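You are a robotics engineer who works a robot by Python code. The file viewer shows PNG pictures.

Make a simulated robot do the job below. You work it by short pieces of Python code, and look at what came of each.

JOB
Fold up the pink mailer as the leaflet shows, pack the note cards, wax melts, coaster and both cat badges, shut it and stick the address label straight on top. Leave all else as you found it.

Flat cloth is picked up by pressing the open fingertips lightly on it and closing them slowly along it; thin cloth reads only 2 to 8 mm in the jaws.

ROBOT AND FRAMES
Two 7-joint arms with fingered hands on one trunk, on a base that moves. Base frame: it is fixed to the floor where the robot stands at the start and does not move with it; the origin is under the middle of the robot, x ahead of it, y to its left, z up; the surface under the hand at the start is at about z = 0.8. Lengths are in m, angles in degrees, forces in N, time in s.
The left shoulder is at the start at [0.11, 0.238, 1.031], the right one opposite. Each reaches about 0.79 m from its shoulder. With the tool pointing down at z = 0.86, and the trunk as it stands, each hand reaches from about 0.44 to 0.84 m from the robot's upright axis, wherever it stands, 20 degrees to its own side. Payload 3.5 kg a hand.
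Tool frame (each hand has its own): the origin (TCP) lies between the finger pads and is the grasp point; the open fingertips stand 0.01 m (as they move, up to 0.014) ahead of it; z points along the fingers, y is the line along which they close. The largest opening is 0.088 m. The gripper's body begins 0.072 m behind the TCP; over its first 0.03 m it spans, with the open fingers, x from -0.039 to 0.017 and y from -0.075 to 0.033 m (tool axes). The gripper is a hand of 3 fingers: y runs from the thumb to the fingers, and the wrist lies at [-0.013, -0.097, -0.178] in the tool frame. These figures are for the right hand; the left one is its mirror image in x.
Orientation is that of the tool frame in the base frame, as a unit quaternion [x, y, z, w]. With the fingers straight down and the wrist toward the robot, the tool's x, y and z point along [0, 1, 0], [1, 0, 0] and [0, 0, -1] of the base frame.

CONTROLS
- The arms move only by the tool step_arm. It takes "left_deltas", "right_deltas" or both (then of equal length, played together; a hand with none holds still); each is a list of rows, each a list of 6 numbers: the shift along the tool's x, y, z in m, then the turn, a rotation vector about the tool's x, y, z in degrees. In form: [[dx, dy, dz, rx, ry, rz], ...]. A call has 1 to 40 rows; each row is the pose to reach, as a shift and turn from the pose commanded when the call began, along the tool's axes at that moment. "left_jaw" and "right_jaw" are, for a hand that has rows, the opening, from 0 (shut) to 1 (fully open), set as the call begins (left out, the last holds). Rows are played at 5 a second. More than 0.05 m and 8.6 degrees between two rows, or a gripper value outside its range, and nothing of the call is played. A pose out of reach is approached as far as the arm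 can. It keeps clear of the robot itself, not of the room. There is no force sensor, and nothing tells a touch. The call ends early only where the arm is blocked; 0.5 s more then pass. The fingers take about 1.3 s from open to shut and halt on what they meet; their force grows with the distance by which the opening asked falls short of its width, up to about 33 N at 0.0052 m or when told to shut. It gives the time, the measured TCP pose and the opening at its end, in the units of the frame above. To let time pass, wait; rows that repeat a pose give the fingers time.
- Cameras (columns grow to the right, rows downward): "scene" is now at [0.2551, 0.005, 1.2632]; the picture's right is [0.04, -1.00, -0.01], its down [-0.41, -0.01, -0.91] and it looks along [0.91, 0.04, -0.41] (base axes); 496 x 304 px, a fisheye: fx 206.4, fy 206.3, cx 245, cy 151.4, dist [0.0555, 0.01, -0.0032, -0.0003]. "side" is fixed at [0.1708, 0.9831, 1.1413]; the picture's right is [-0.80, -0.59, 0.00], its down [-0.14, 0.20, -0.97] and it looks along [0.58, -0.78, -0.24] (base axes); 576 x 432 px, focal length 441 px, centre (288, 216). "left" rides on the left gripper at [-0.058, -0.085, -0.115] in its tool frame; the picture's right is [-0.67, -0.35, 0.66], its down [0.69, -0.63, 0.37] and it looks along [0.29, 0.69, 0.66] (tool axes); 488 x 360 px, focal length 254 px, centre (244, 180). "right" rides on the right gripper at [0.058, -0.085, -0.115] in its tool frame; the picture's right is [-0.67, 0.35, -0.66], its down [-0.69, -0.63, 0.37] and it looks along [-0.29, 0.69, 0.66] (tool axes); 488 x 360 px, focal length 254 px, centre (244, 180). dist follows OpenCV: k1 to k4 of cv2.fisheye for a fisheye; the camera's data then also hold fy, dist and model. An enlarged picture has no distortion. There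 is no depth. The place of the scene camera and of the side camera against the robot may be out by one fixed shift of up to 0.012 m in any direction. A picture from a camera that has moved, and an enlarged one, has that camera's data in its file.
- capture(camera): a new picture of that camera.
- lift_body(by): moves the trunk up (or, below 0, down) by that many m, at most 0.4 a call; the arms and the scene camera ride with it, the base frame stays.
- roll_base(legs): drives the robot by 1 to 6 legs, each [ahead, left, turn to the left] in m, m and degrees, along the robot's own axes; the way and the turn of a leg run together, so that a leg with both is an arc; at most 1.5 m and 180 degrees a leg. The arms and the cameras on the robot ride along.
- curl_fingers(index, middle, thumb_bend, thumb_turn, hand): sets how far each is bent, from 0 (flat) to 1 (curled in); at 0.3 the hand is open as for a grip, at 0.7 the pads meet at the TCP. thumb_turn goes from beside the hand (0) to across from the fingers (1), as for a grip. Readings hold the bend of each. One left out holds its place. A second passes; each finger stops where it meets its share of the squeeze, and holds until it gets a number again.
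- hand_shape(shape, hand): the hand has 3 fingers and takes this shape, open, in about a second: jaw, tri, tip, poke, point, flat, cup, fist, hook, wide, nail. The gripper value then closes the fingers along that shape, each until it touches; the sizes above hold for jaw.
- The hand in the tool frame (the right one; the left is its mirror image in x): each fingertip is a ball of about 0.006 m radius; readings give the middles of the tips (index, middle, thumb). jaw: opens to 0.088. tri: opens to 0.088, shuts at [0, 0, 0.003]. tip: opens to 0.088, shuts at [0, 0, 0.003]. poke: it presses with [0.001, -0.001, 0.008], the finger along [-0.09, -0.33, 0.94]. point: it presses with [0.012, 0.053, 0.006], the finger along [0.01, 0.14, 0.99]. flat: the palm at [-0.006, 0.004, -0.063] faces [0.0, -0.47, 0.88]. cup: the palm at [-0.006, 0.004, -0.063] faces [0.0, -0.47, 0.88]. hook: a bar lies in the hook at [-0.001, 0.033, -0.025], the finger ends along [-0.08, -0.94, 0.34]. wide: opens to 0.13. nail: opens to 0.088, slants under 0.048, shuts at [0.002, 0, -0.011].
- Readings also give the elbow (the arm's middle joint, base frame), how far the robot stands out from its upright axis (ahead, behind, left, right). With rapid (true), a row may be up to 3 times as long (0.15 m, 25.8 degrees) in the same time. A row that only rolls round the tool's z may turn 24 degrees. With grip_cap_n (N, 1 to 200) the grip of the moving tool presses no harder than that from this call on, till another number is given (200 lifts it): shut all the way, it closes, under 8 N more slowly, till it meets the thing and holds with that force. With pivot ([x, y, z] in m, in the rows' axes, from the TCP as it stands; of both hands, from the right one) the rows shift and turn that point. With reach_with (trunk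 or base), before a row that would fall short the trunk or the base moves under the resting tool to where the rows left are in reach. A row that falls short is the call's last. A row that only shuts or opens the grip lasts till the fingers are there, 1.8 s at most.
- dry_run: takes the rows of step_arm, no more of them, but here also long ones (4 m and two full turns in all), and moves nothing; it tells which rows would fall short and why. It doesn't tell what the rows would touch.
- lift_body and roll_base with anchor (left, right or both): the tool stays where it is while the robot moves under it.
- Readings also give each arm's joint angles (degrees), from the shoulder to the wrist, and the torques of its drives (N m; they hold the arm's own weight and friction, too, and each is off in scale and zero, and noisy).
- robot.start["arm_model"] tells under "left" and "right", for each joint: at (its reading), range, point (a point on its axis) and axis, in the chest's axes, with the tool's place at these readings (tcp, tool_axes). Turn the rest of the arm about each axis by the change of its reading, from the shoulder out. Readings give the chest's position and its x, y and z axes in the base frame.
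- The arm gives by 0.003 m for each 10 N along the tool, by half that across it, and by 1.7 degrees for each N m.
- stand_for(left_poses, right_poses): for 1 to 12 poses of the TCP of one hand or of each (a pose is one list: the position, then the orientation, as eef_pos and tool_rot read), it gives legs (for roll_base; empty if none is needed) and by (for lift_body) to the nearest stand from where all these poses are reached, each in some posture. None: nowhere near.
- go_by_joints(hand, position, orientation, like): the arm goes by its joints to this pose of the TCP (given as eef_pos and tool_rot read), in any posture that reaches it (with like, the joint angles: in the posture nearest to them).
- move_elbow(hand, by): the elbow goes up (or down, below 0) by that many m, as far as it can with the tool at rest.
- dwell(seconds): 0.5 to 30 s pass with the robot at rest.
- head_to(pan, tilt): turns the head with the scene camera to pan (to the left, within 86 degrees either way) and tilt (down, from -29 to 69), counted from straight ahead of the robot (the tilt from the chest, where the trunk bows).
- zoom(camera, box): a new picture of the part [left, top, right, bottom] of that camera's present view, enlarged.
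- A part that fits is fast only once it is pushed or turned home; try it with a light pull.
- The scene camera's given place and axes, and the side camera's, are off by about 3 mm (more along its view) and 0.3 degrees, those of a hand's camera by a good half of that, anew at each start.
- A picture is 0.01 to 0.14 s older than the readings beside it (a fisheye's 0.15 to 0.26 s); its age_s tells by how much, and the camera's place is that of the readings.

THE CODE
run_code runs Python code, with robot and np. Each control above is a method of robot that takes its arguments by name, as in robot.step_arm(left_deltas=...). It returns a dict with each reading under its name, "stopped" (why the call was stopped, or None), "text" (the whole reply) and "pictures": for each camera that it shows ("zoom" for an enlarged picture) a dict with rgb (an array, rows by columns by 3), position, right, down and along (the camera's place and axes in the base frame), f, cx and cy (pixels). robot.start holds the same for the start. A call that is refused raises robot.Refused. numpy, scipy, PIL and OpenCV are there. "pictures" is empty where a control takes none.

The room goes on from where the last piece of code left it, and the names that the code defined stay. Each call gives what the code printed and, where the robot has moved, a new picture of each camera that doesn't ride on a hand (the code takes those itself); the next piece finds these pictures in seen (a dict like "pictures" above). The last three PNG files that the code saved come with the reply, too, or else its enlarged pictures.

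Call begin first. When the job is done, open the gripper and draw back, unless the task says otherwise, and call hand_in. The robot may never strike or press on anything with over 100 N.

Request:
begin()

```text
The code runs in /workdir/runs/start0.
time_s: 0.0
left_eef_pos: [0.4354, 0.2979, 1.0227]
left_tool_rot: [0.706, 0.708, -0.001, 0.0]
left_opening: 0.0878
left_shape: jaw
left_bend: [0.3, 0.3, 0.3, 0.97]
left_fingertips: [[-0.0053, 0.0492, 0.002], [0.0089, 0.0502, 0.0031], [0.0003, -0.0498, 0.0008]]
left_joint angles: [52.6, 117.5, -8.1, 131.9, 122.5, -81.7, 76.1]
left_joint torques: [4.47, 6.3, 4.15, -3.17, -0.22, 0.08, -0.02]
left_elbow: [0.1279, 0.5058, 1.1716]
right_eef_pos: [0.474, -0.1191, 1.0412]
right_tool_rot: [0.707, 0.707, -0.001, 0.0]
right_opening: 0.0873
right_shape: jaw
right_bend: [0.3, 0.3, 0.3, 0.97]
right_fingertips: [[0.0046, 0.049, 0.0019], [-0.0097, 0.05, 0.0032], [-0.0005, -0.0504, 0.0005]]
right_joint angles: [124.3, 71.0, -69.6, 125.1, -129.6, 109.9, -132.7]
right_joint torques: [12.71, 1.63, 6.13, -3.28, -0.31, -0.2, 0.02]
right_elbow: [0.3228, -0.416, 1.1827]
trunk travel left (down, up): [-0.125, 0.33]
robot x, y, heading: [0.0046, 0.0008, 0.0]
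stands out: [0.538, 0.238, 0.583, 0.472]
chest position: [0.0587, -0.0, 1.0383]
chest axes: [[0.9586, -0.0002, -0.2848], [0.0, 1.0, -0.0006], [0.2848, 0.0006, 0.9586]]
head pan, tilt: [2.4, 7.7]
at 0 s; pictures: scene, side
```

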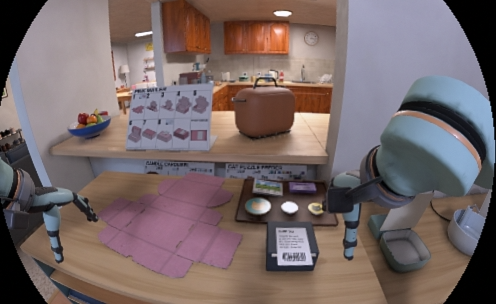

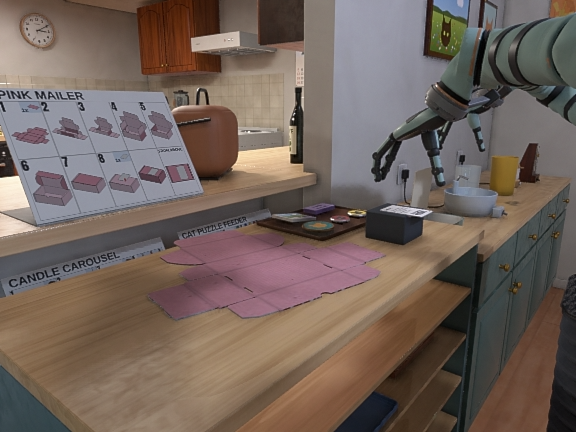

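```python
from PIL import Image
import cv2, os
print(robot.start.keys())
print(robot.start['arm_model'])
r=robot.zoom(camera='scene', box=[118,78,222,158])
print(r.keys()); print({k:v for k,v in r['pictures']['zoom'].items() if k!='rgb'}, r['pictures']['zoom']['rgb'].shape)
r=robot.zoom(camera='side', box=[0,80,210,230])
r=robot.zoom(camera='scene', box=[90,165,250,285])
```

```text
dict_keys(['stopped', 'text', 'time_s', 'left_eef_pos', 'left_tool_rot', 'left_opening', 'left_shape', 'left_bend', 'left_fingertips', 'left_joint angles', 'left_joint torques', 'left_elbow', 'right_eef_pos', 'right_tool_rot', 'right_opening', 'right_shape', 'right_bend', 'right_fingertips', 'right_joint angles', 'right_joint torques', 'right_elbow', 'trunk travel left (down, up)', 'robot x, y, heading', 'stands out', 'chest position', 'chest axes', 'head pan, tilt', 'pictures', 'arm_model'])
{'left': {'at': [52.58, 117.55, -8.13, 131.86, 122.47, -81.67, 76.11], 'range': [[-66.0, 170.0], [-23.0, 147.0], [-147.0, 147.0], [2.0, 144.0], [-164.0, 164.0], [-164.0, 164.0], [-172.0, 172.0]], 'point': [[0.0361, 0.1724, 0.0005], [0.0519, 0.2375, 0.0081], [0.0388, 0.3194, 0.0438], [0.0289, 0.5054, 0.1467], [0.0966, 0.4535, 0.1905], [0.2181, 0.3093, 0.2378], [0.2624, 0.3093, 0.2052]], 'axis': [[0.0012, -0.9552, -0.2961], [0.605, -0.235, 0.7607], [0.1443, -0.9072, -0.3951], [0.6895, 0.3786, -0.6174], [-0.6249, 0.7419, -0.243], [-0.9006, -0.2092, -0.3811], [-0.8057, -0.0011, 0.5923]], 'slides': [False, False, False, False, False, False, False], 'tcp': [0.362, 0.2968, 0.0952], 'tool_axes': [[-0.0014, 1.0, -0.0001], [0.9579, 0.0014, 0.2871], [0.2871, 0.0003, -0.9579]]}, 'right': {'at': [124.29, 70.97, -69.65, 125.07, -129.55, 109.91, -132.73], 'range': [[-66.0, 170.0], [-23.0, 147.0], [-147.0, 147.0], [2.0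, 144.0], [-164.0, 164.0], [-164.0, 164.0], [-172.0, 172.0]], 'point': [[0.0361, -0.1736, 0.0003], [0.0525, -0.2318, 0.0301], [0.0964, -0.2926, 0.0805], [0.2113, -0.413, 0.2131], [0.2363, -0.3259, 0.2445], [0.2499, -0.133, 0.2649], [0.2942, -0.133, 0.2323]], 'axis': [[-0.0009, -0.9555, 0.295], [0.5662, -0.2436, -0.7875], [0.4864, -0.6726, 0.5578], [-0.7623, -0.0147, 0.647], [0.07, 0.992, 0.105], [0.0258, 0.588, -0.8085], [0.8056, 0.0006, -0.5925]], 'slides': [False, False, False, False, False, False, False], 'tcp': [0.3937, -0.1202, 0.1223], 'tool_axes': [[-0.0005, 1.0, 0.0004], [0.958, 0.0003, 0.2868], [0.2868, 0.0005, -0.958]]}}
dict_keys(['stopped', 'text', '3.98 times; it has an f, cx and cy of its own', 'pictures'])
{'position': array([0.2551, 0.005 , 1.2632]), 'right': array([ 0.0396, -0.9992, -0.0112]), 'down': array([-0.4098, -0.0061, -0.9121]), 'along': array([ 0.9113,  0.0407, -0.4097]), 'f': 820.8, 'cx': 587.7, 'cy': 403.3, 'age_s': 0.216} (496, 496, 3)
at 0 s; pictures: 002_zoom.png, 003_zoom.png, 004_zoom.png
```

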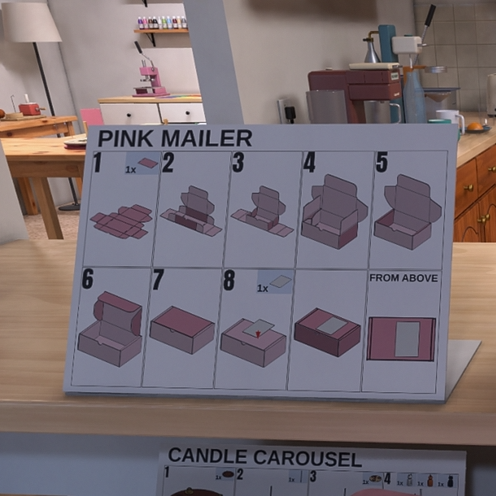

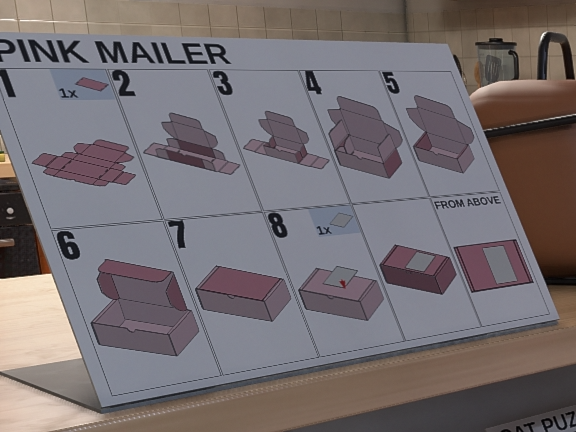

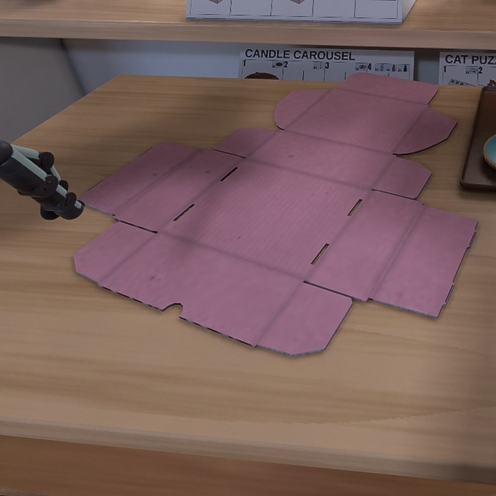

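```python
def Z(cam, box, name=None, scale=1):
    r=robot.zoom(camera=cam, box=box); p=r['pictures']['zoom']
    if name:
        im=Image.fromarray(p['rgb'])
        if scale!=1: im=im.resize((int(im.width*scale),int(im.height*scale)),Image.LANCZOS)
        im.save(name)
    return p
Z('scene',[125,88,175,124],'a.png',2)
Z('scene',[165,88,215,124],'b.png',2)
Z('scene',[125,118,175,152],'c.png',2)
```

```text
at 0 s; pictures: a.png, b.png, c.png
```

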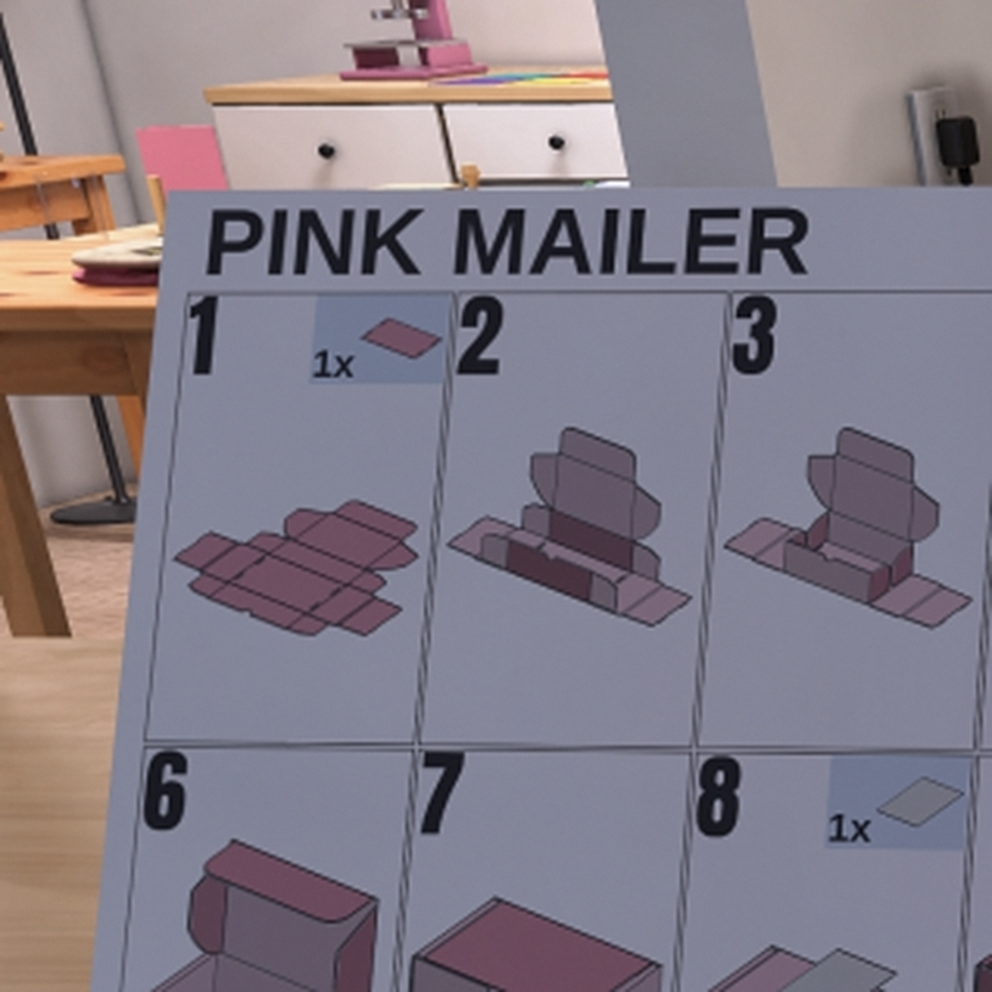

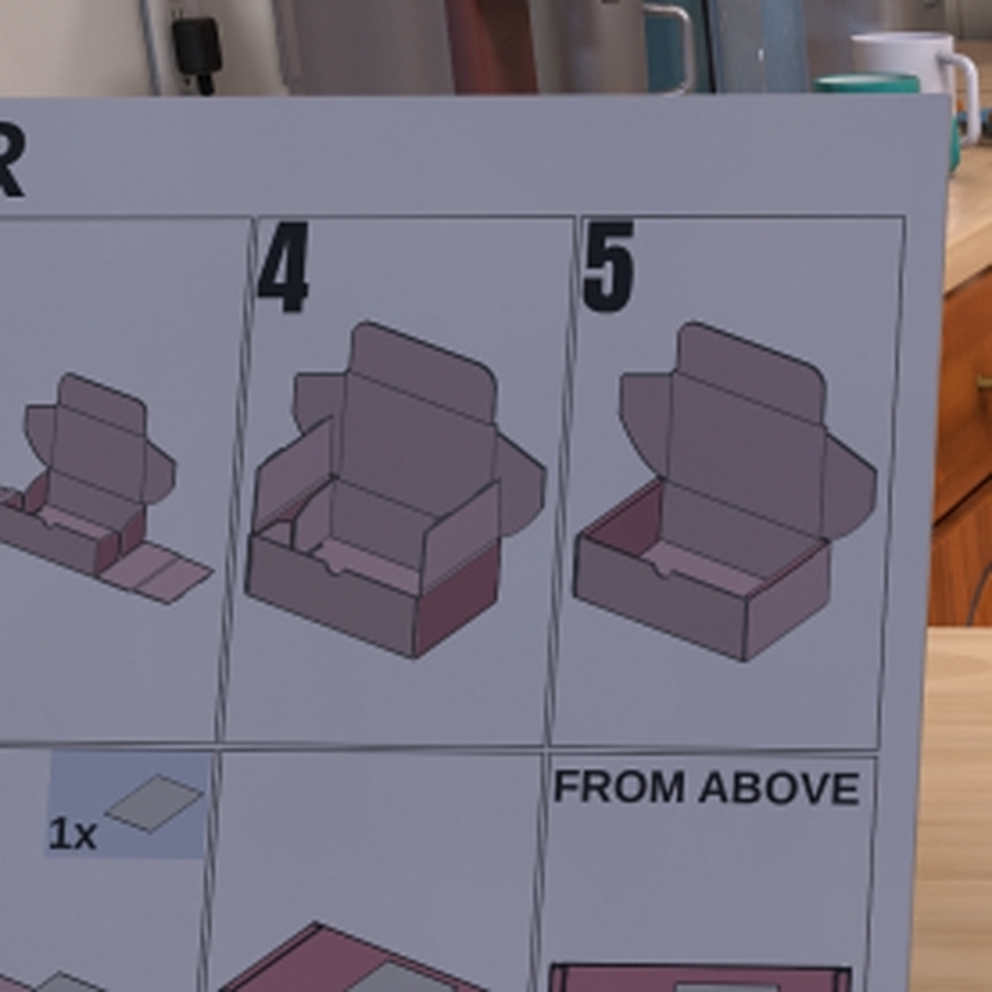

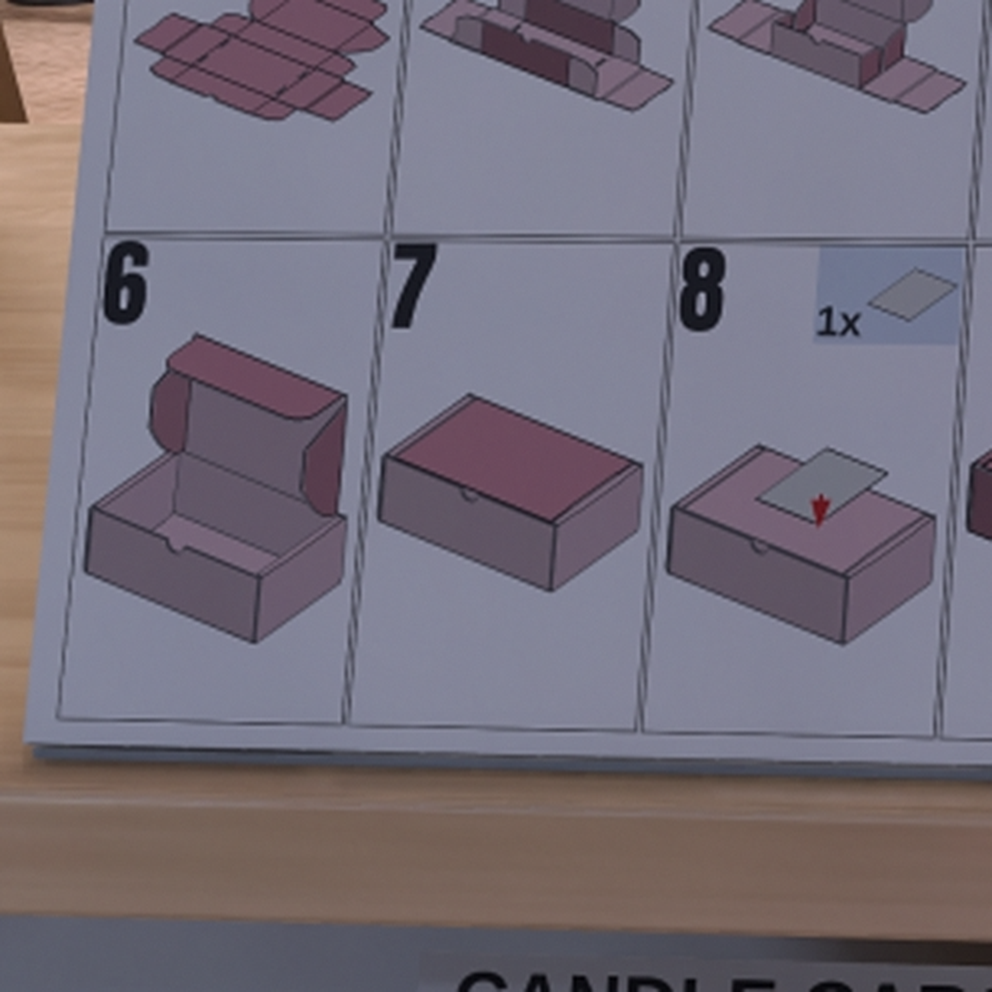

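```python
Z('side',[40,105,120,165],'a.png',2)
Z('side',[105,100,185,160],'b.png',2)
Z('scene',[230,170,340,280],'c.png',2)
```

```text
at 0 s; pictures: a.png, b.png, c.png
```

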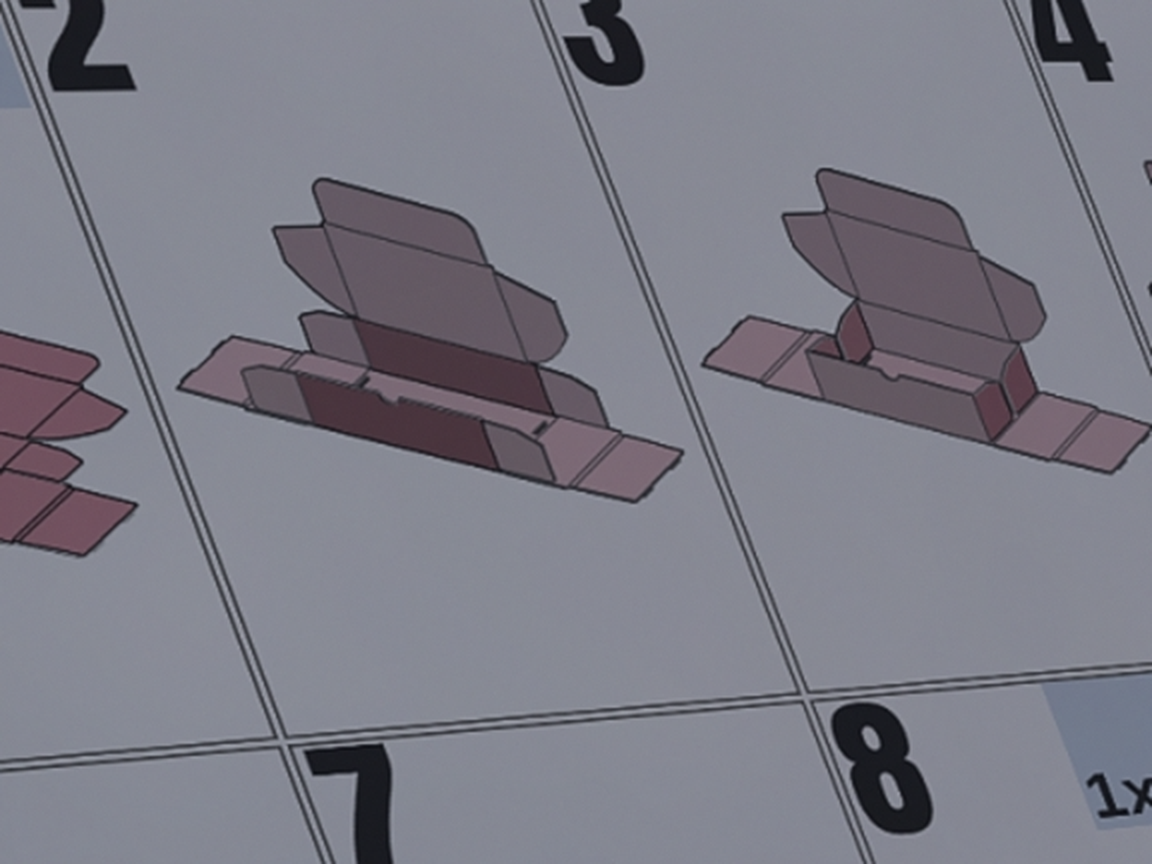

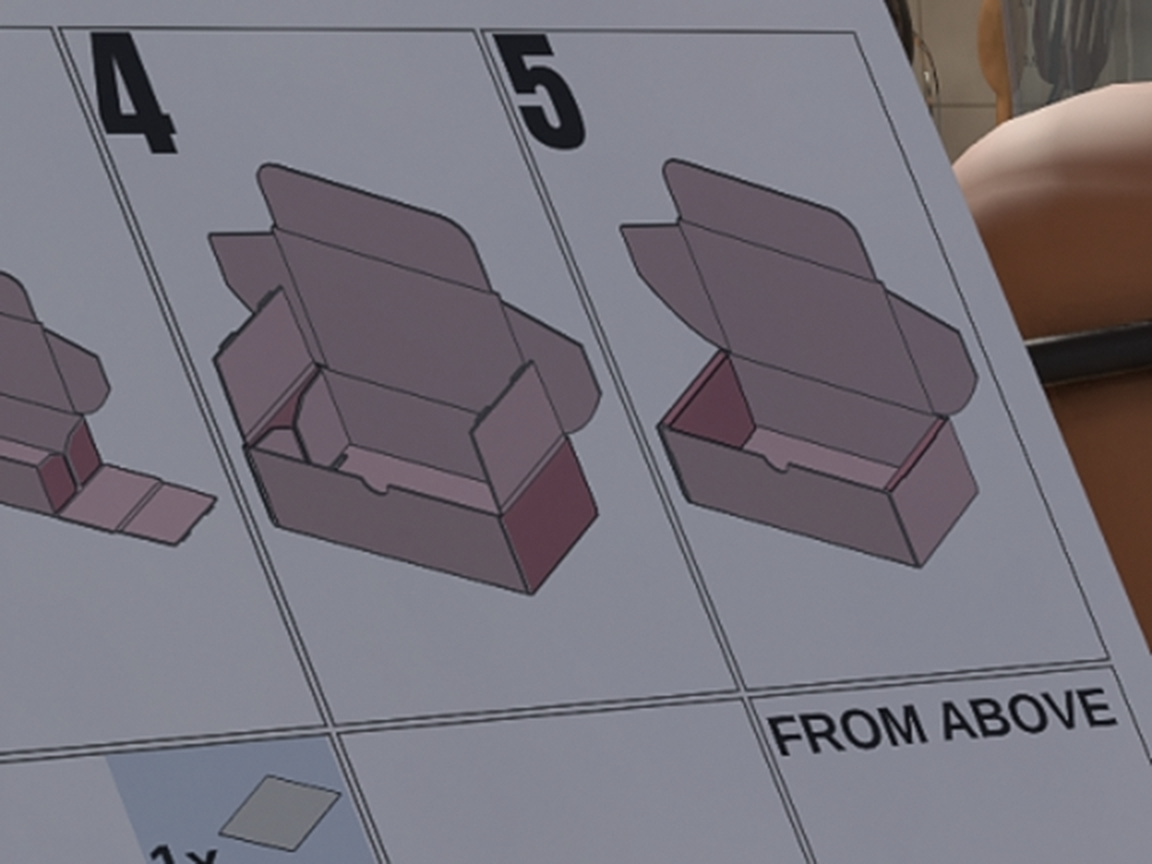

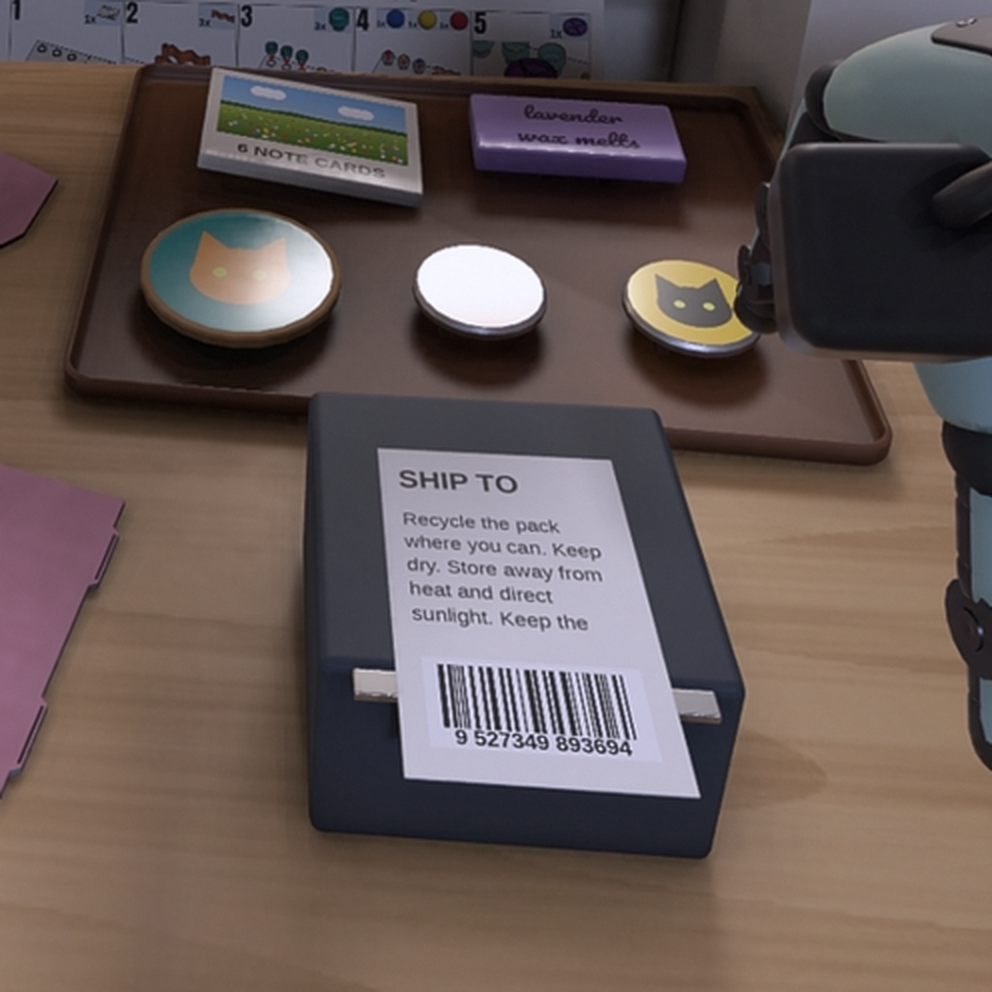

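```python
Z('scene',[165,118,215,152],'a.png',2)
for c in ['left','right']:
    r=robot.capture(camera=c); p=r['pictures'][c]
    Image.fromarray(p['rgb']).resize((976,720),Image.LANCZOS).save(c+'.png')
    print({k:v for k,v in p.items() if k!='rgb'})
print({k:v for k,v in robot.start['pictures']['scene'].items() if k!='rgb'})
```

```text
{'position': array([0.3517, 0.2401, 1.1396]), 'right': array([-0.3479, -0.6711, -0.6548]), 'down': array([-0.6303,  0.6844, -0.3664]), 'along': array([ 0.694 ,  0.2852, -0.6611]), 'f': 254.3, 'cx': 244.0, 'cy': 180.0, 'age_s': 0.038}
{'position': array([ 0.3902, -0.0618,  1.1548]), 'right': array([ 0.3507, -0.6687,  0.6556]), 'down': array([-0.6298, -0.6865, -0.3633]), 'along': array([ 0.693 , -0.2855, -0.662 ]), 'f': 254.3, 'cx': 244.0, 'cy': 180.0, 'age_s': 0.026}
{'position': array([0.2551, 0.005 , 1.2632]), 'right': array([ 0.0396, -0.9992, -0.0112]), 'down': array([-0.4098, -0.0061, -0.9121]), 'along': array([ 0.9113,  0.0407, -0.4097]), 'f': 206.4, 'cx': 245.0, 'cy': 151.4, 'fy': 206.3, 'dist': array([ 0.0555,  0.01  , -0.0032, -0.0003]), 'model': 'fisheye', 'age_s': 0.216}
at 0 s; pictures: a.png, left.png, right.png
```

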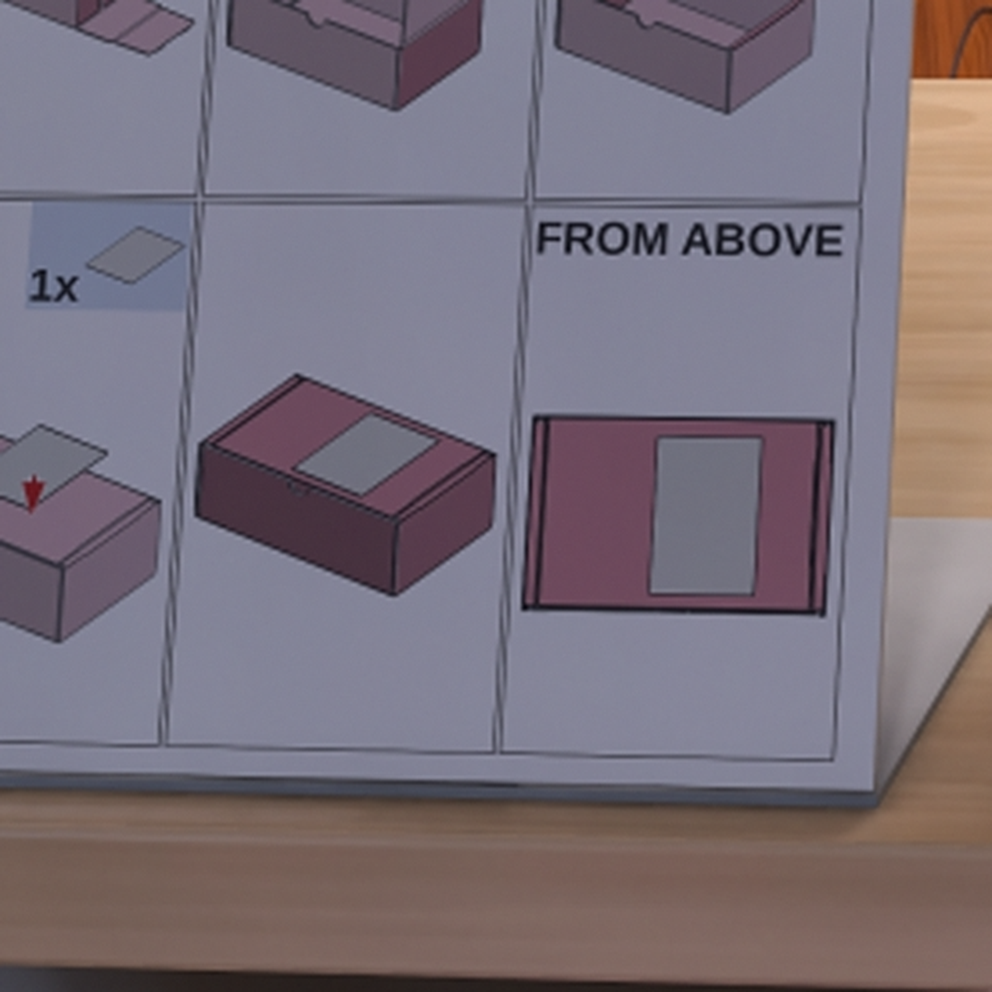

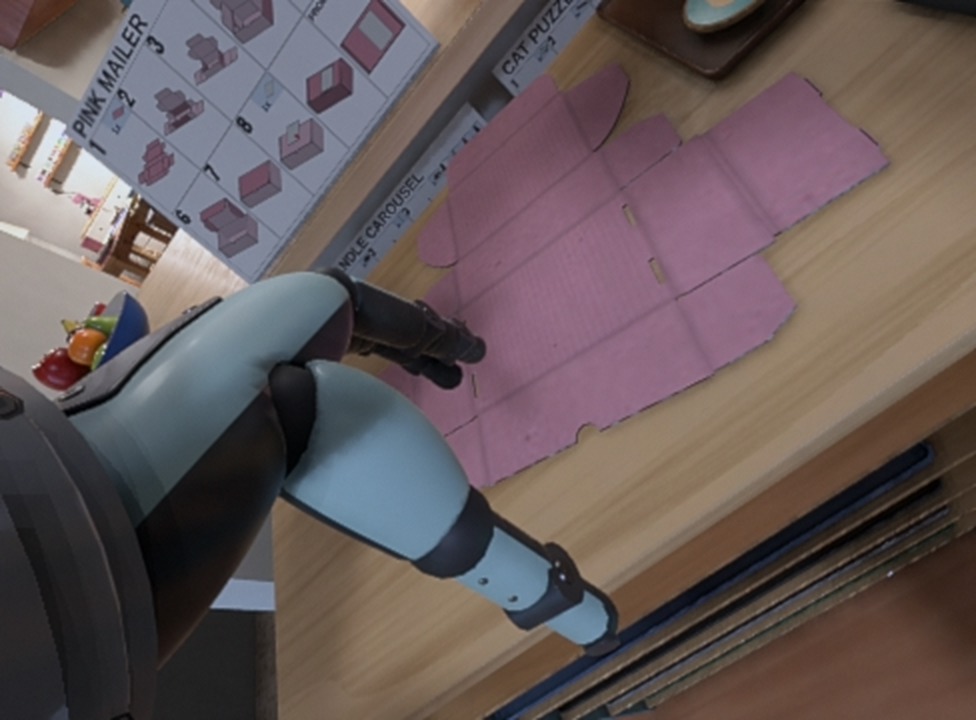

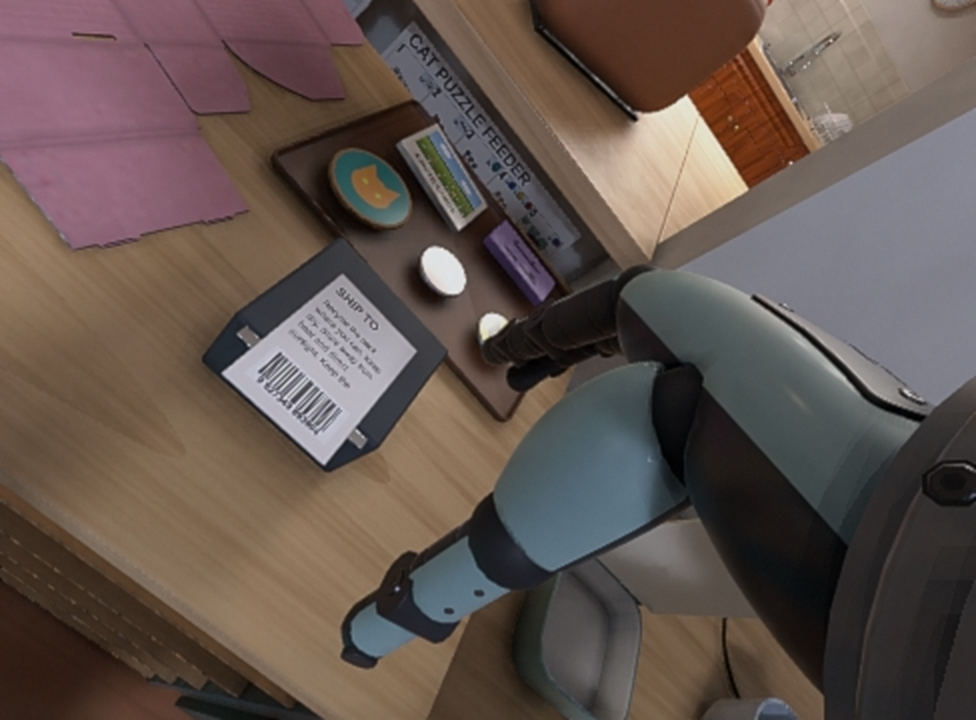

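```python
lib = r'''
import numpy as np, cv2
from PIL import Image, ImageDraw
from scipy.spatial.transform import Rotation as Rot
def proj(p, X):
    X=np.asarray(X,float); d=X-p['position']
    x=d@p['right']; y=d@p['down']; z=d@p['along']
    if p.get('model')=='fisheye':
        r=np.hypot(x,y); th=np.arctan2(r,z); k=p['dist']
        thd=th*(1+k[0]*th**2+k[1]*th**4+k[2]*th**6+k[3]*th**8)
        s=thd/np.maximum(r,1e-9)
        return np.stack([p['cx']+p['f']*x*s, p['cy']+p['fy']*y*s],-1)
    z=np.where(z>1e-4,z,1e-4)
    return np.stack([p['cx']+p['f']*x/z, p['cy']+p['f']*y/z],-1)
def ray(p,u,v):
    x=(u-p['cx'])/p['f']; y=(v-p['cy'])/p.get('fy',p['f'])
    if p.get('model')=='fisheye':
        thd=np.hypot(x,y); th=thd; k=p['dist']
        for _ in range(30): th=thd/(1+k[0]*th**2+k[1]*th**4+k[2]*th**6+k[3]*th**8)
        s=np.sin(th)/max(thd,1e-9); d=x*s*p['right']+y*s*p['down']+np.cos(th)*p['along']
    else: d=x*p['right']+y*p['down']+p['along']
    return d/np.linalg.norm(d)
def onz(p,u,v,z):
    d=ray(p,u,v); return p['position']+d*(z-p['position'][2])/d[2]
def onplane(p,u,v,o,n):
    d=ray(p,u,v); return p['position']+d*((np.array(o)-p['position'])@n)/(d@n)
def tri(obs):
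    A=np.zeros((3,3)); b=np.zeros(3)
    for p,u,v in obs:
        d=ray(p,u,v); M=np.eye(3)-np.outer(d,d); A+=M; b+=M@p['position']
    X=np.linalg.solve(A,b)
    res=[np.linalg.norm(np.cross(X-p['position'],ray(p,u,v))) for p,u,v in obs]
    return X,np.array(res)
def ortho(p,z,x0,x1,y0,y1,res=0.0005,grid=0.05):
    # image up = +x, left = +y
    xs=np.arange(x1,x0,-res); ys=np.arange(y1,y0,-res)
    Y,X=np.meshgrid(ys,xs)
    uv=proj(p,np.stack([X,Y,np.full_like(X,z)],-1)).astype(np.float32)
    im=cv2.remap(p['rgb'],uv[...,0]-0.5,uv[...,1]-0.5,cv2.INTER_CUBIC)
    if grid:
        for gx in np.arange(np.ceil(x0/grid)*grid,x1,grid):
            r=int(round((x1-gx)/res)); cv2.line(im,(0,r),(12,r),(255,255,0),1); cv2.putText(im,'%.2f'%gx,(14,r+4),0,0.4,(255,255,0),1)
            for gy in np.arange(np.ceil(y0/grid)*grid,y1,grid):
                c=int(round((y1-gy)/res)); cv2.drawMarker(im,(c,r),(255,255,0),cv2.MARKER_CROSS,5,1)
        for gy in np.arange(np.ceil(y0/grid)*grid,y1,grid):
            c=int(round((y1-gy)/res)); cv2.putText(im,'%.2f'%gy,(c-14,12),0,0.4,(255,255,0),1)
    return im
def save(im,name,scale=1):
    im=Image.fromarray(im)
    if scale!=1: im=im.resize((int(im.width*scale),int(im.height*scale)),Image.LANCZOS)
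    im.save(name)
'''
open('lib1.py','w').write(lib); exec(lib)
pl=robot.capture(camera='left')['pictures']['left']
pr=robot.capture(camera='right')['pictures']['right']
ps=Z('scene',[90,165,250,285])
pd=Z('side',[140,215,390,330])
# right side flap corners
print(tri([(pl,888/2,162/2),(pr,72/2,250/2),(ps,438,317)]))
print(tri([(pl,795/2,72/2),(pr,248/2,210/2),(ps,478,220)]))
save(ortho(ps,0.8,0.4,0.95,-0.05,0.5,0.0006),'a.png')
save(ortho(pl,0.8,0.4,0.95,-0.05,0.5,0.0006),'b.png')
save(ortho(pd,0.8,0.4,0.95,-0.05,0.5,0.0006),'c.png')
```

```text
(array([0.56822671, 0.07028187, 0.79392336]), array([0.00525388, 0.00293522, 0.00264579]))
(array([0.68948273, 0.03479799, 0.79589166]), array([0.00201191, 0.00239501, 0.0010036 ]))
at 0 s; pictures: a.png, b.png, c.png
```

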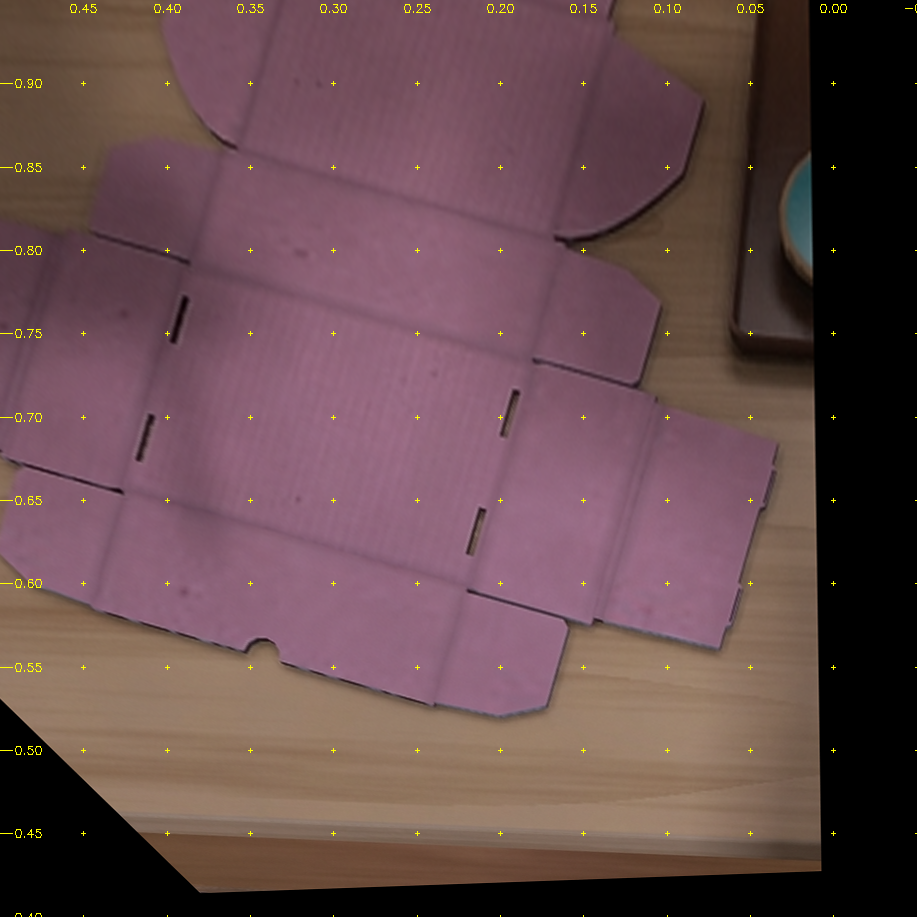

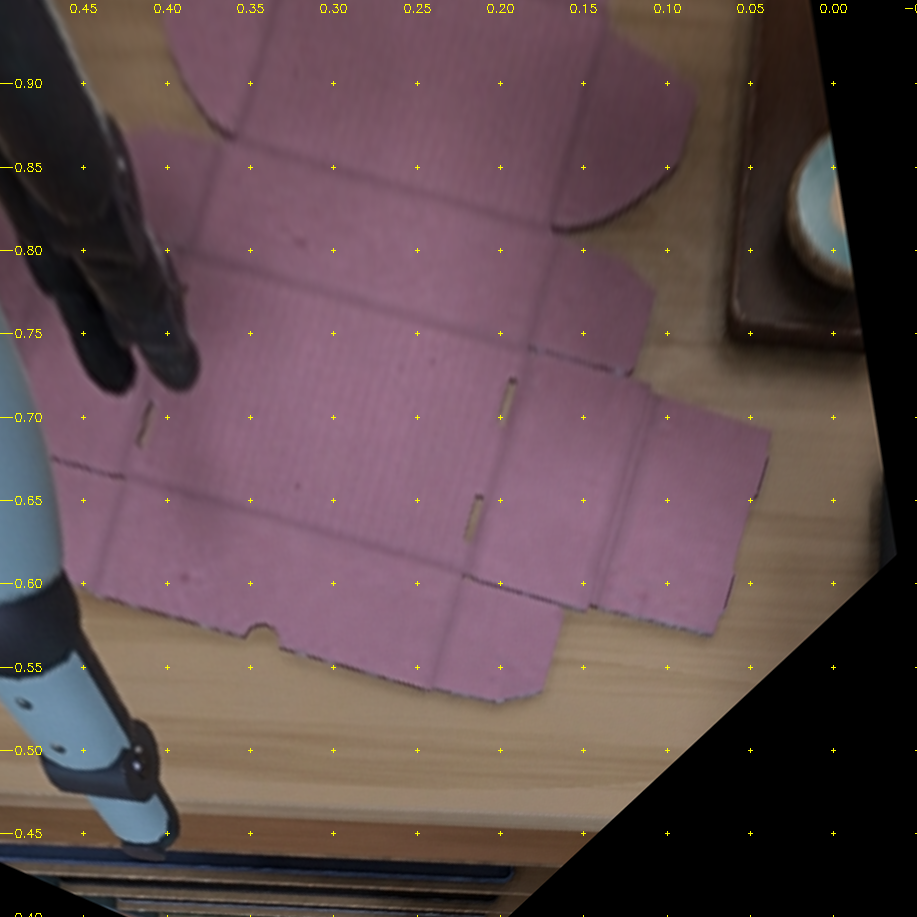

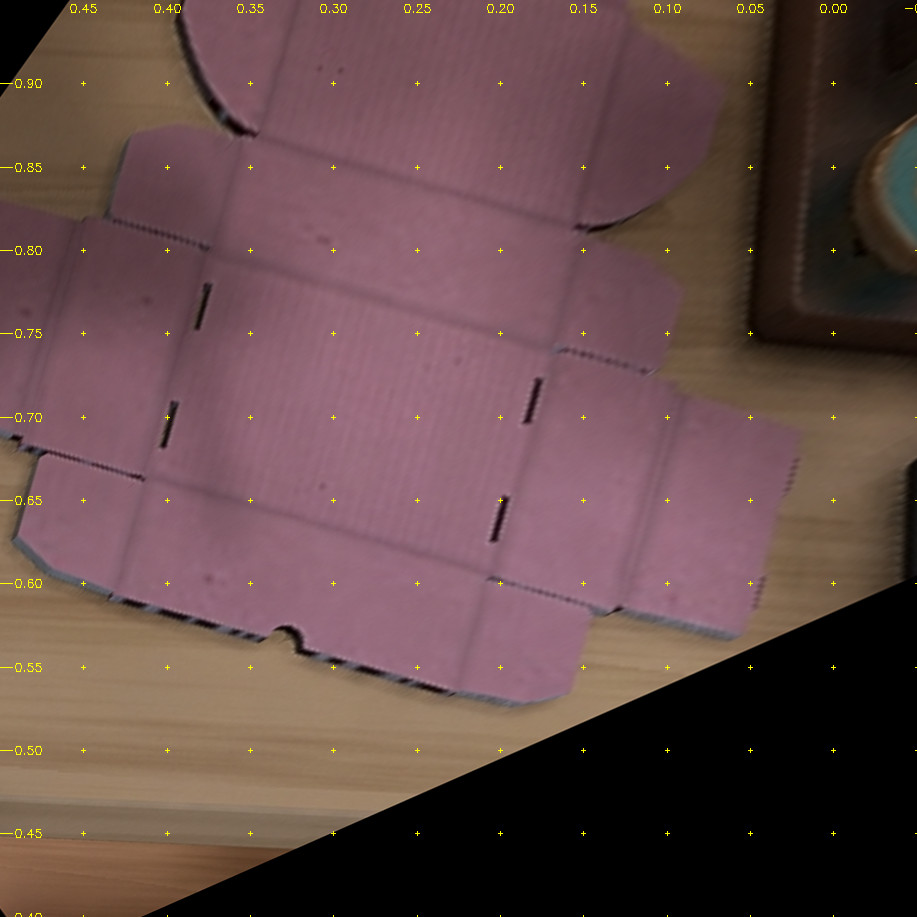

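```python
ps=Z('scene',[70,140,340,304])
save(ortho(ps,0.8,0.35,1.2,-0.45,0.8,0.001,0.1),'a.png')
pd=Z('side',[100,150,480,380])
save(ortho(pd,0.8,0.35,1.2,-0.45,0.8,0.001,0.1),'b.png')
save(pd['rgb'],'c.png',2)
```

```text
at 0 s; pictures: a.png, b.png, c.png
```

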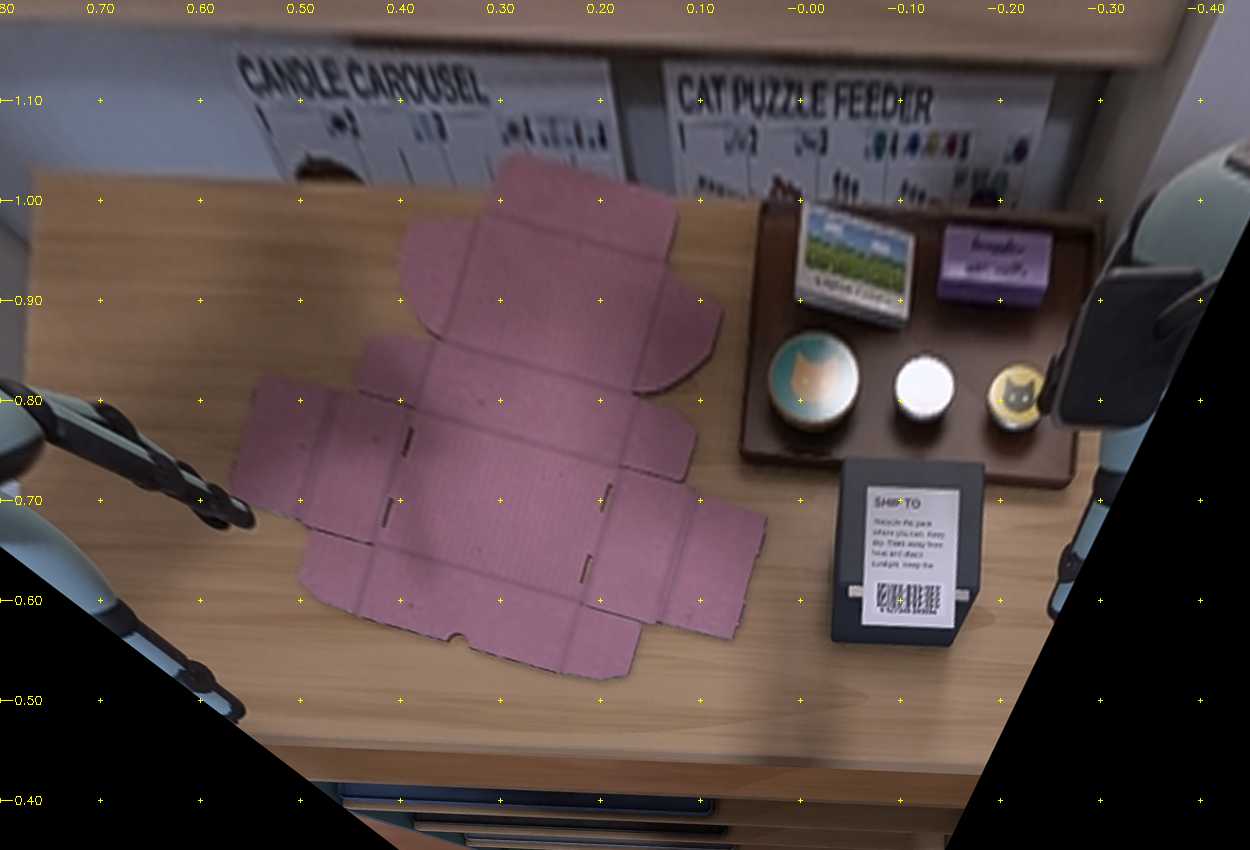

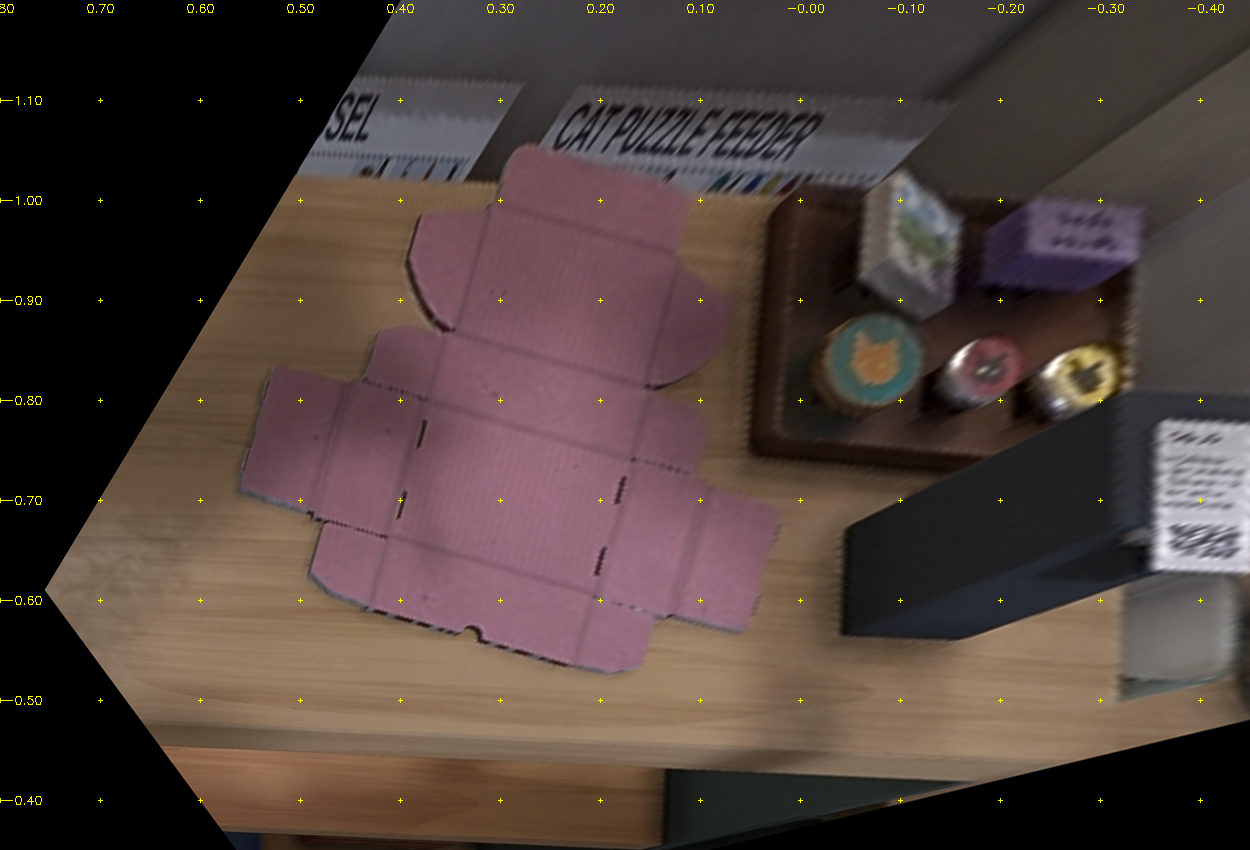

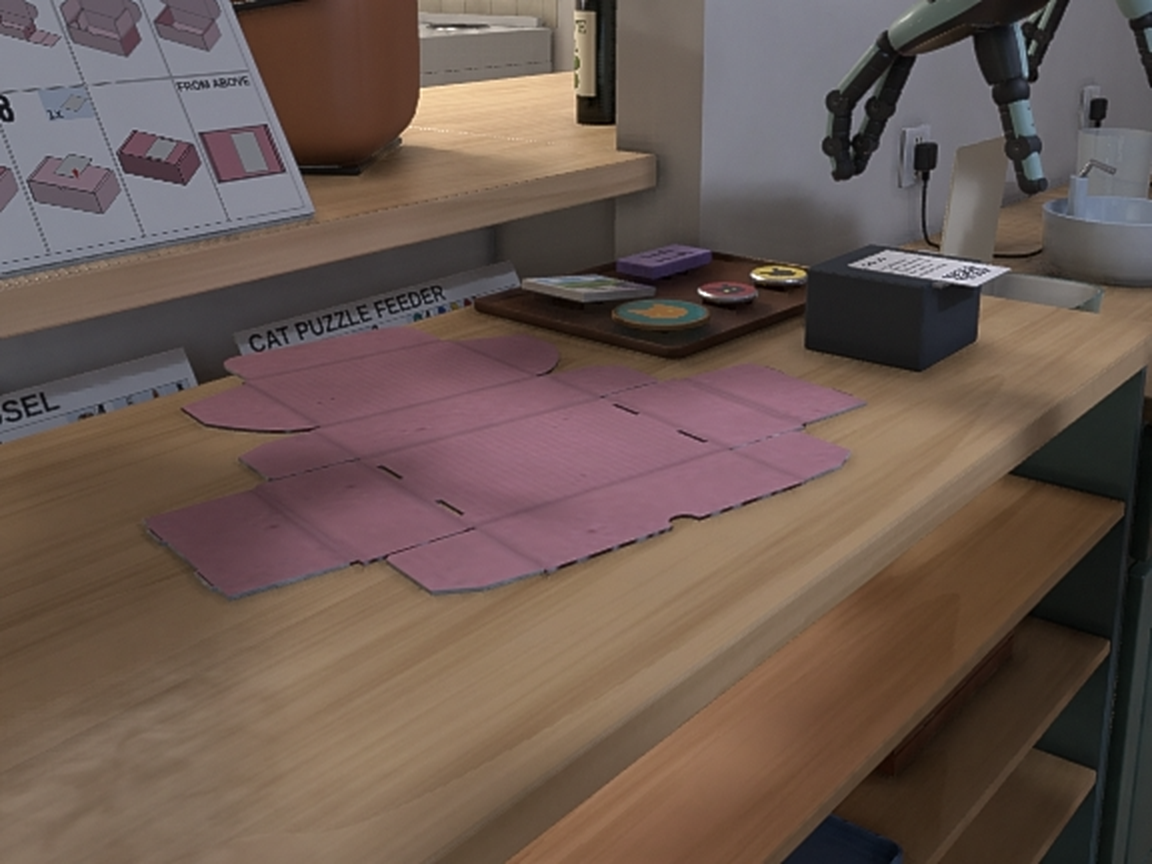

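```python
r=robot.head_to(pan=55,tilt=25); print(r['text'])
p=robot.capture(camera='scene')['pictures']['scene']; save(p['rgb'],'a.png',2)
r=robot.head_to(pan=0,tilt=55)
p=robot.capture(camera='scene')['pictures']['scene']; save(p['rgb'],'b.png',2)
print({k:v for k,v in p.items() if k!='rgb'})
r=robot.head_to(pan=-55,tilt=25)
p=robot.capture(camera='scene')['pictures']['scene']; save(p['rgb'],'c.png',2)
r=robot.head_to(pan=20,tilt=30)
```

```text
time_s: 1.6
left_eef_pos: [0.4354, 0.2982, 1.0229]
left_tool_rot: [0.706, 0.708, -0.001, 0.0]
left_opening: 0.0878
left_shape: jaw
left_bend: [0.3, 0.3, 0.3, 0.97]
left_fingertips: [[-0.0053, 0.0492, 0.002], [0.0089, 0.0502, 0.0031], [0.0003, -0.0498, 0.0008]]
left_joint angles: [52.6, 117.6, -8.1, 131.8, 122.6, -81.7, 76.0]
left_joint torques: [4.91, 5.88, 4.2, -3.38, -0.2, 0.07, -0.02]
left_elbow: [0.1279, 0.5058, 1.1716]
right_eef_pos: [0.4739, -0.1188, 1.0415]
right_tool_rot: [0.707, 0.707, -0.001, 0.0]
right_opening: 0.0873
right_shape: jaw
right_bend: [0.3, 0.3, 0.3, 0.97]
right_fingertips: [[0.0046, 0.049, 0.0019], [-0.0097, 0.05, 0.0032], [-0.0005, -0.0504, 0.0005]]
right_joint angles: [124.4, 70.9, -69.7, 125.0, -129.5, 110.0, -132.8]
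right_joint torques: [12.46, 1.43, 6.16, -3.37, -0.34, -0.21, -0.01]
right_elbow: [0.3228, -0.416, 1.1827]
trunk travel left (down, up): [-0.125, 0.33]
robot x, y, heading: [0.0046, 0.0008, 0.0]
stands out: [0.538, 0.238, 0.583, 0.472]
chest position: [0.0587, 0.0001, 1.0383]
chest axes: [[0.9586, -0.0002, -0.2847], [0.0, 1.0, -0.0007], [0.2847, 0.0006, 0.9586]]
head pan, tilt: [55.0, 25.0]
{'position': array([2.0780e-01, 7.0000e-04, 1.1933e+00]), 'right': array([ 0.e+00, -1.e+00,  6.e-04]), 'down': array([-9.489e-01, -2.000e-04, -3.156e-01]), 'along': array([ 3.156e-01, -6.000e-04, -9.489e-01]), 'f': 206.4, 'cx': 245.0, 'cy': 151.4, 'fy': 206.3, 'dist': array([ 0.0555,  0.01  , -0.0032, -0.0003]), 'model': 'fisheye', 'age_s': 0.196}
at 7 s; pictures: scene, side, a.png, b.png, c.png
```

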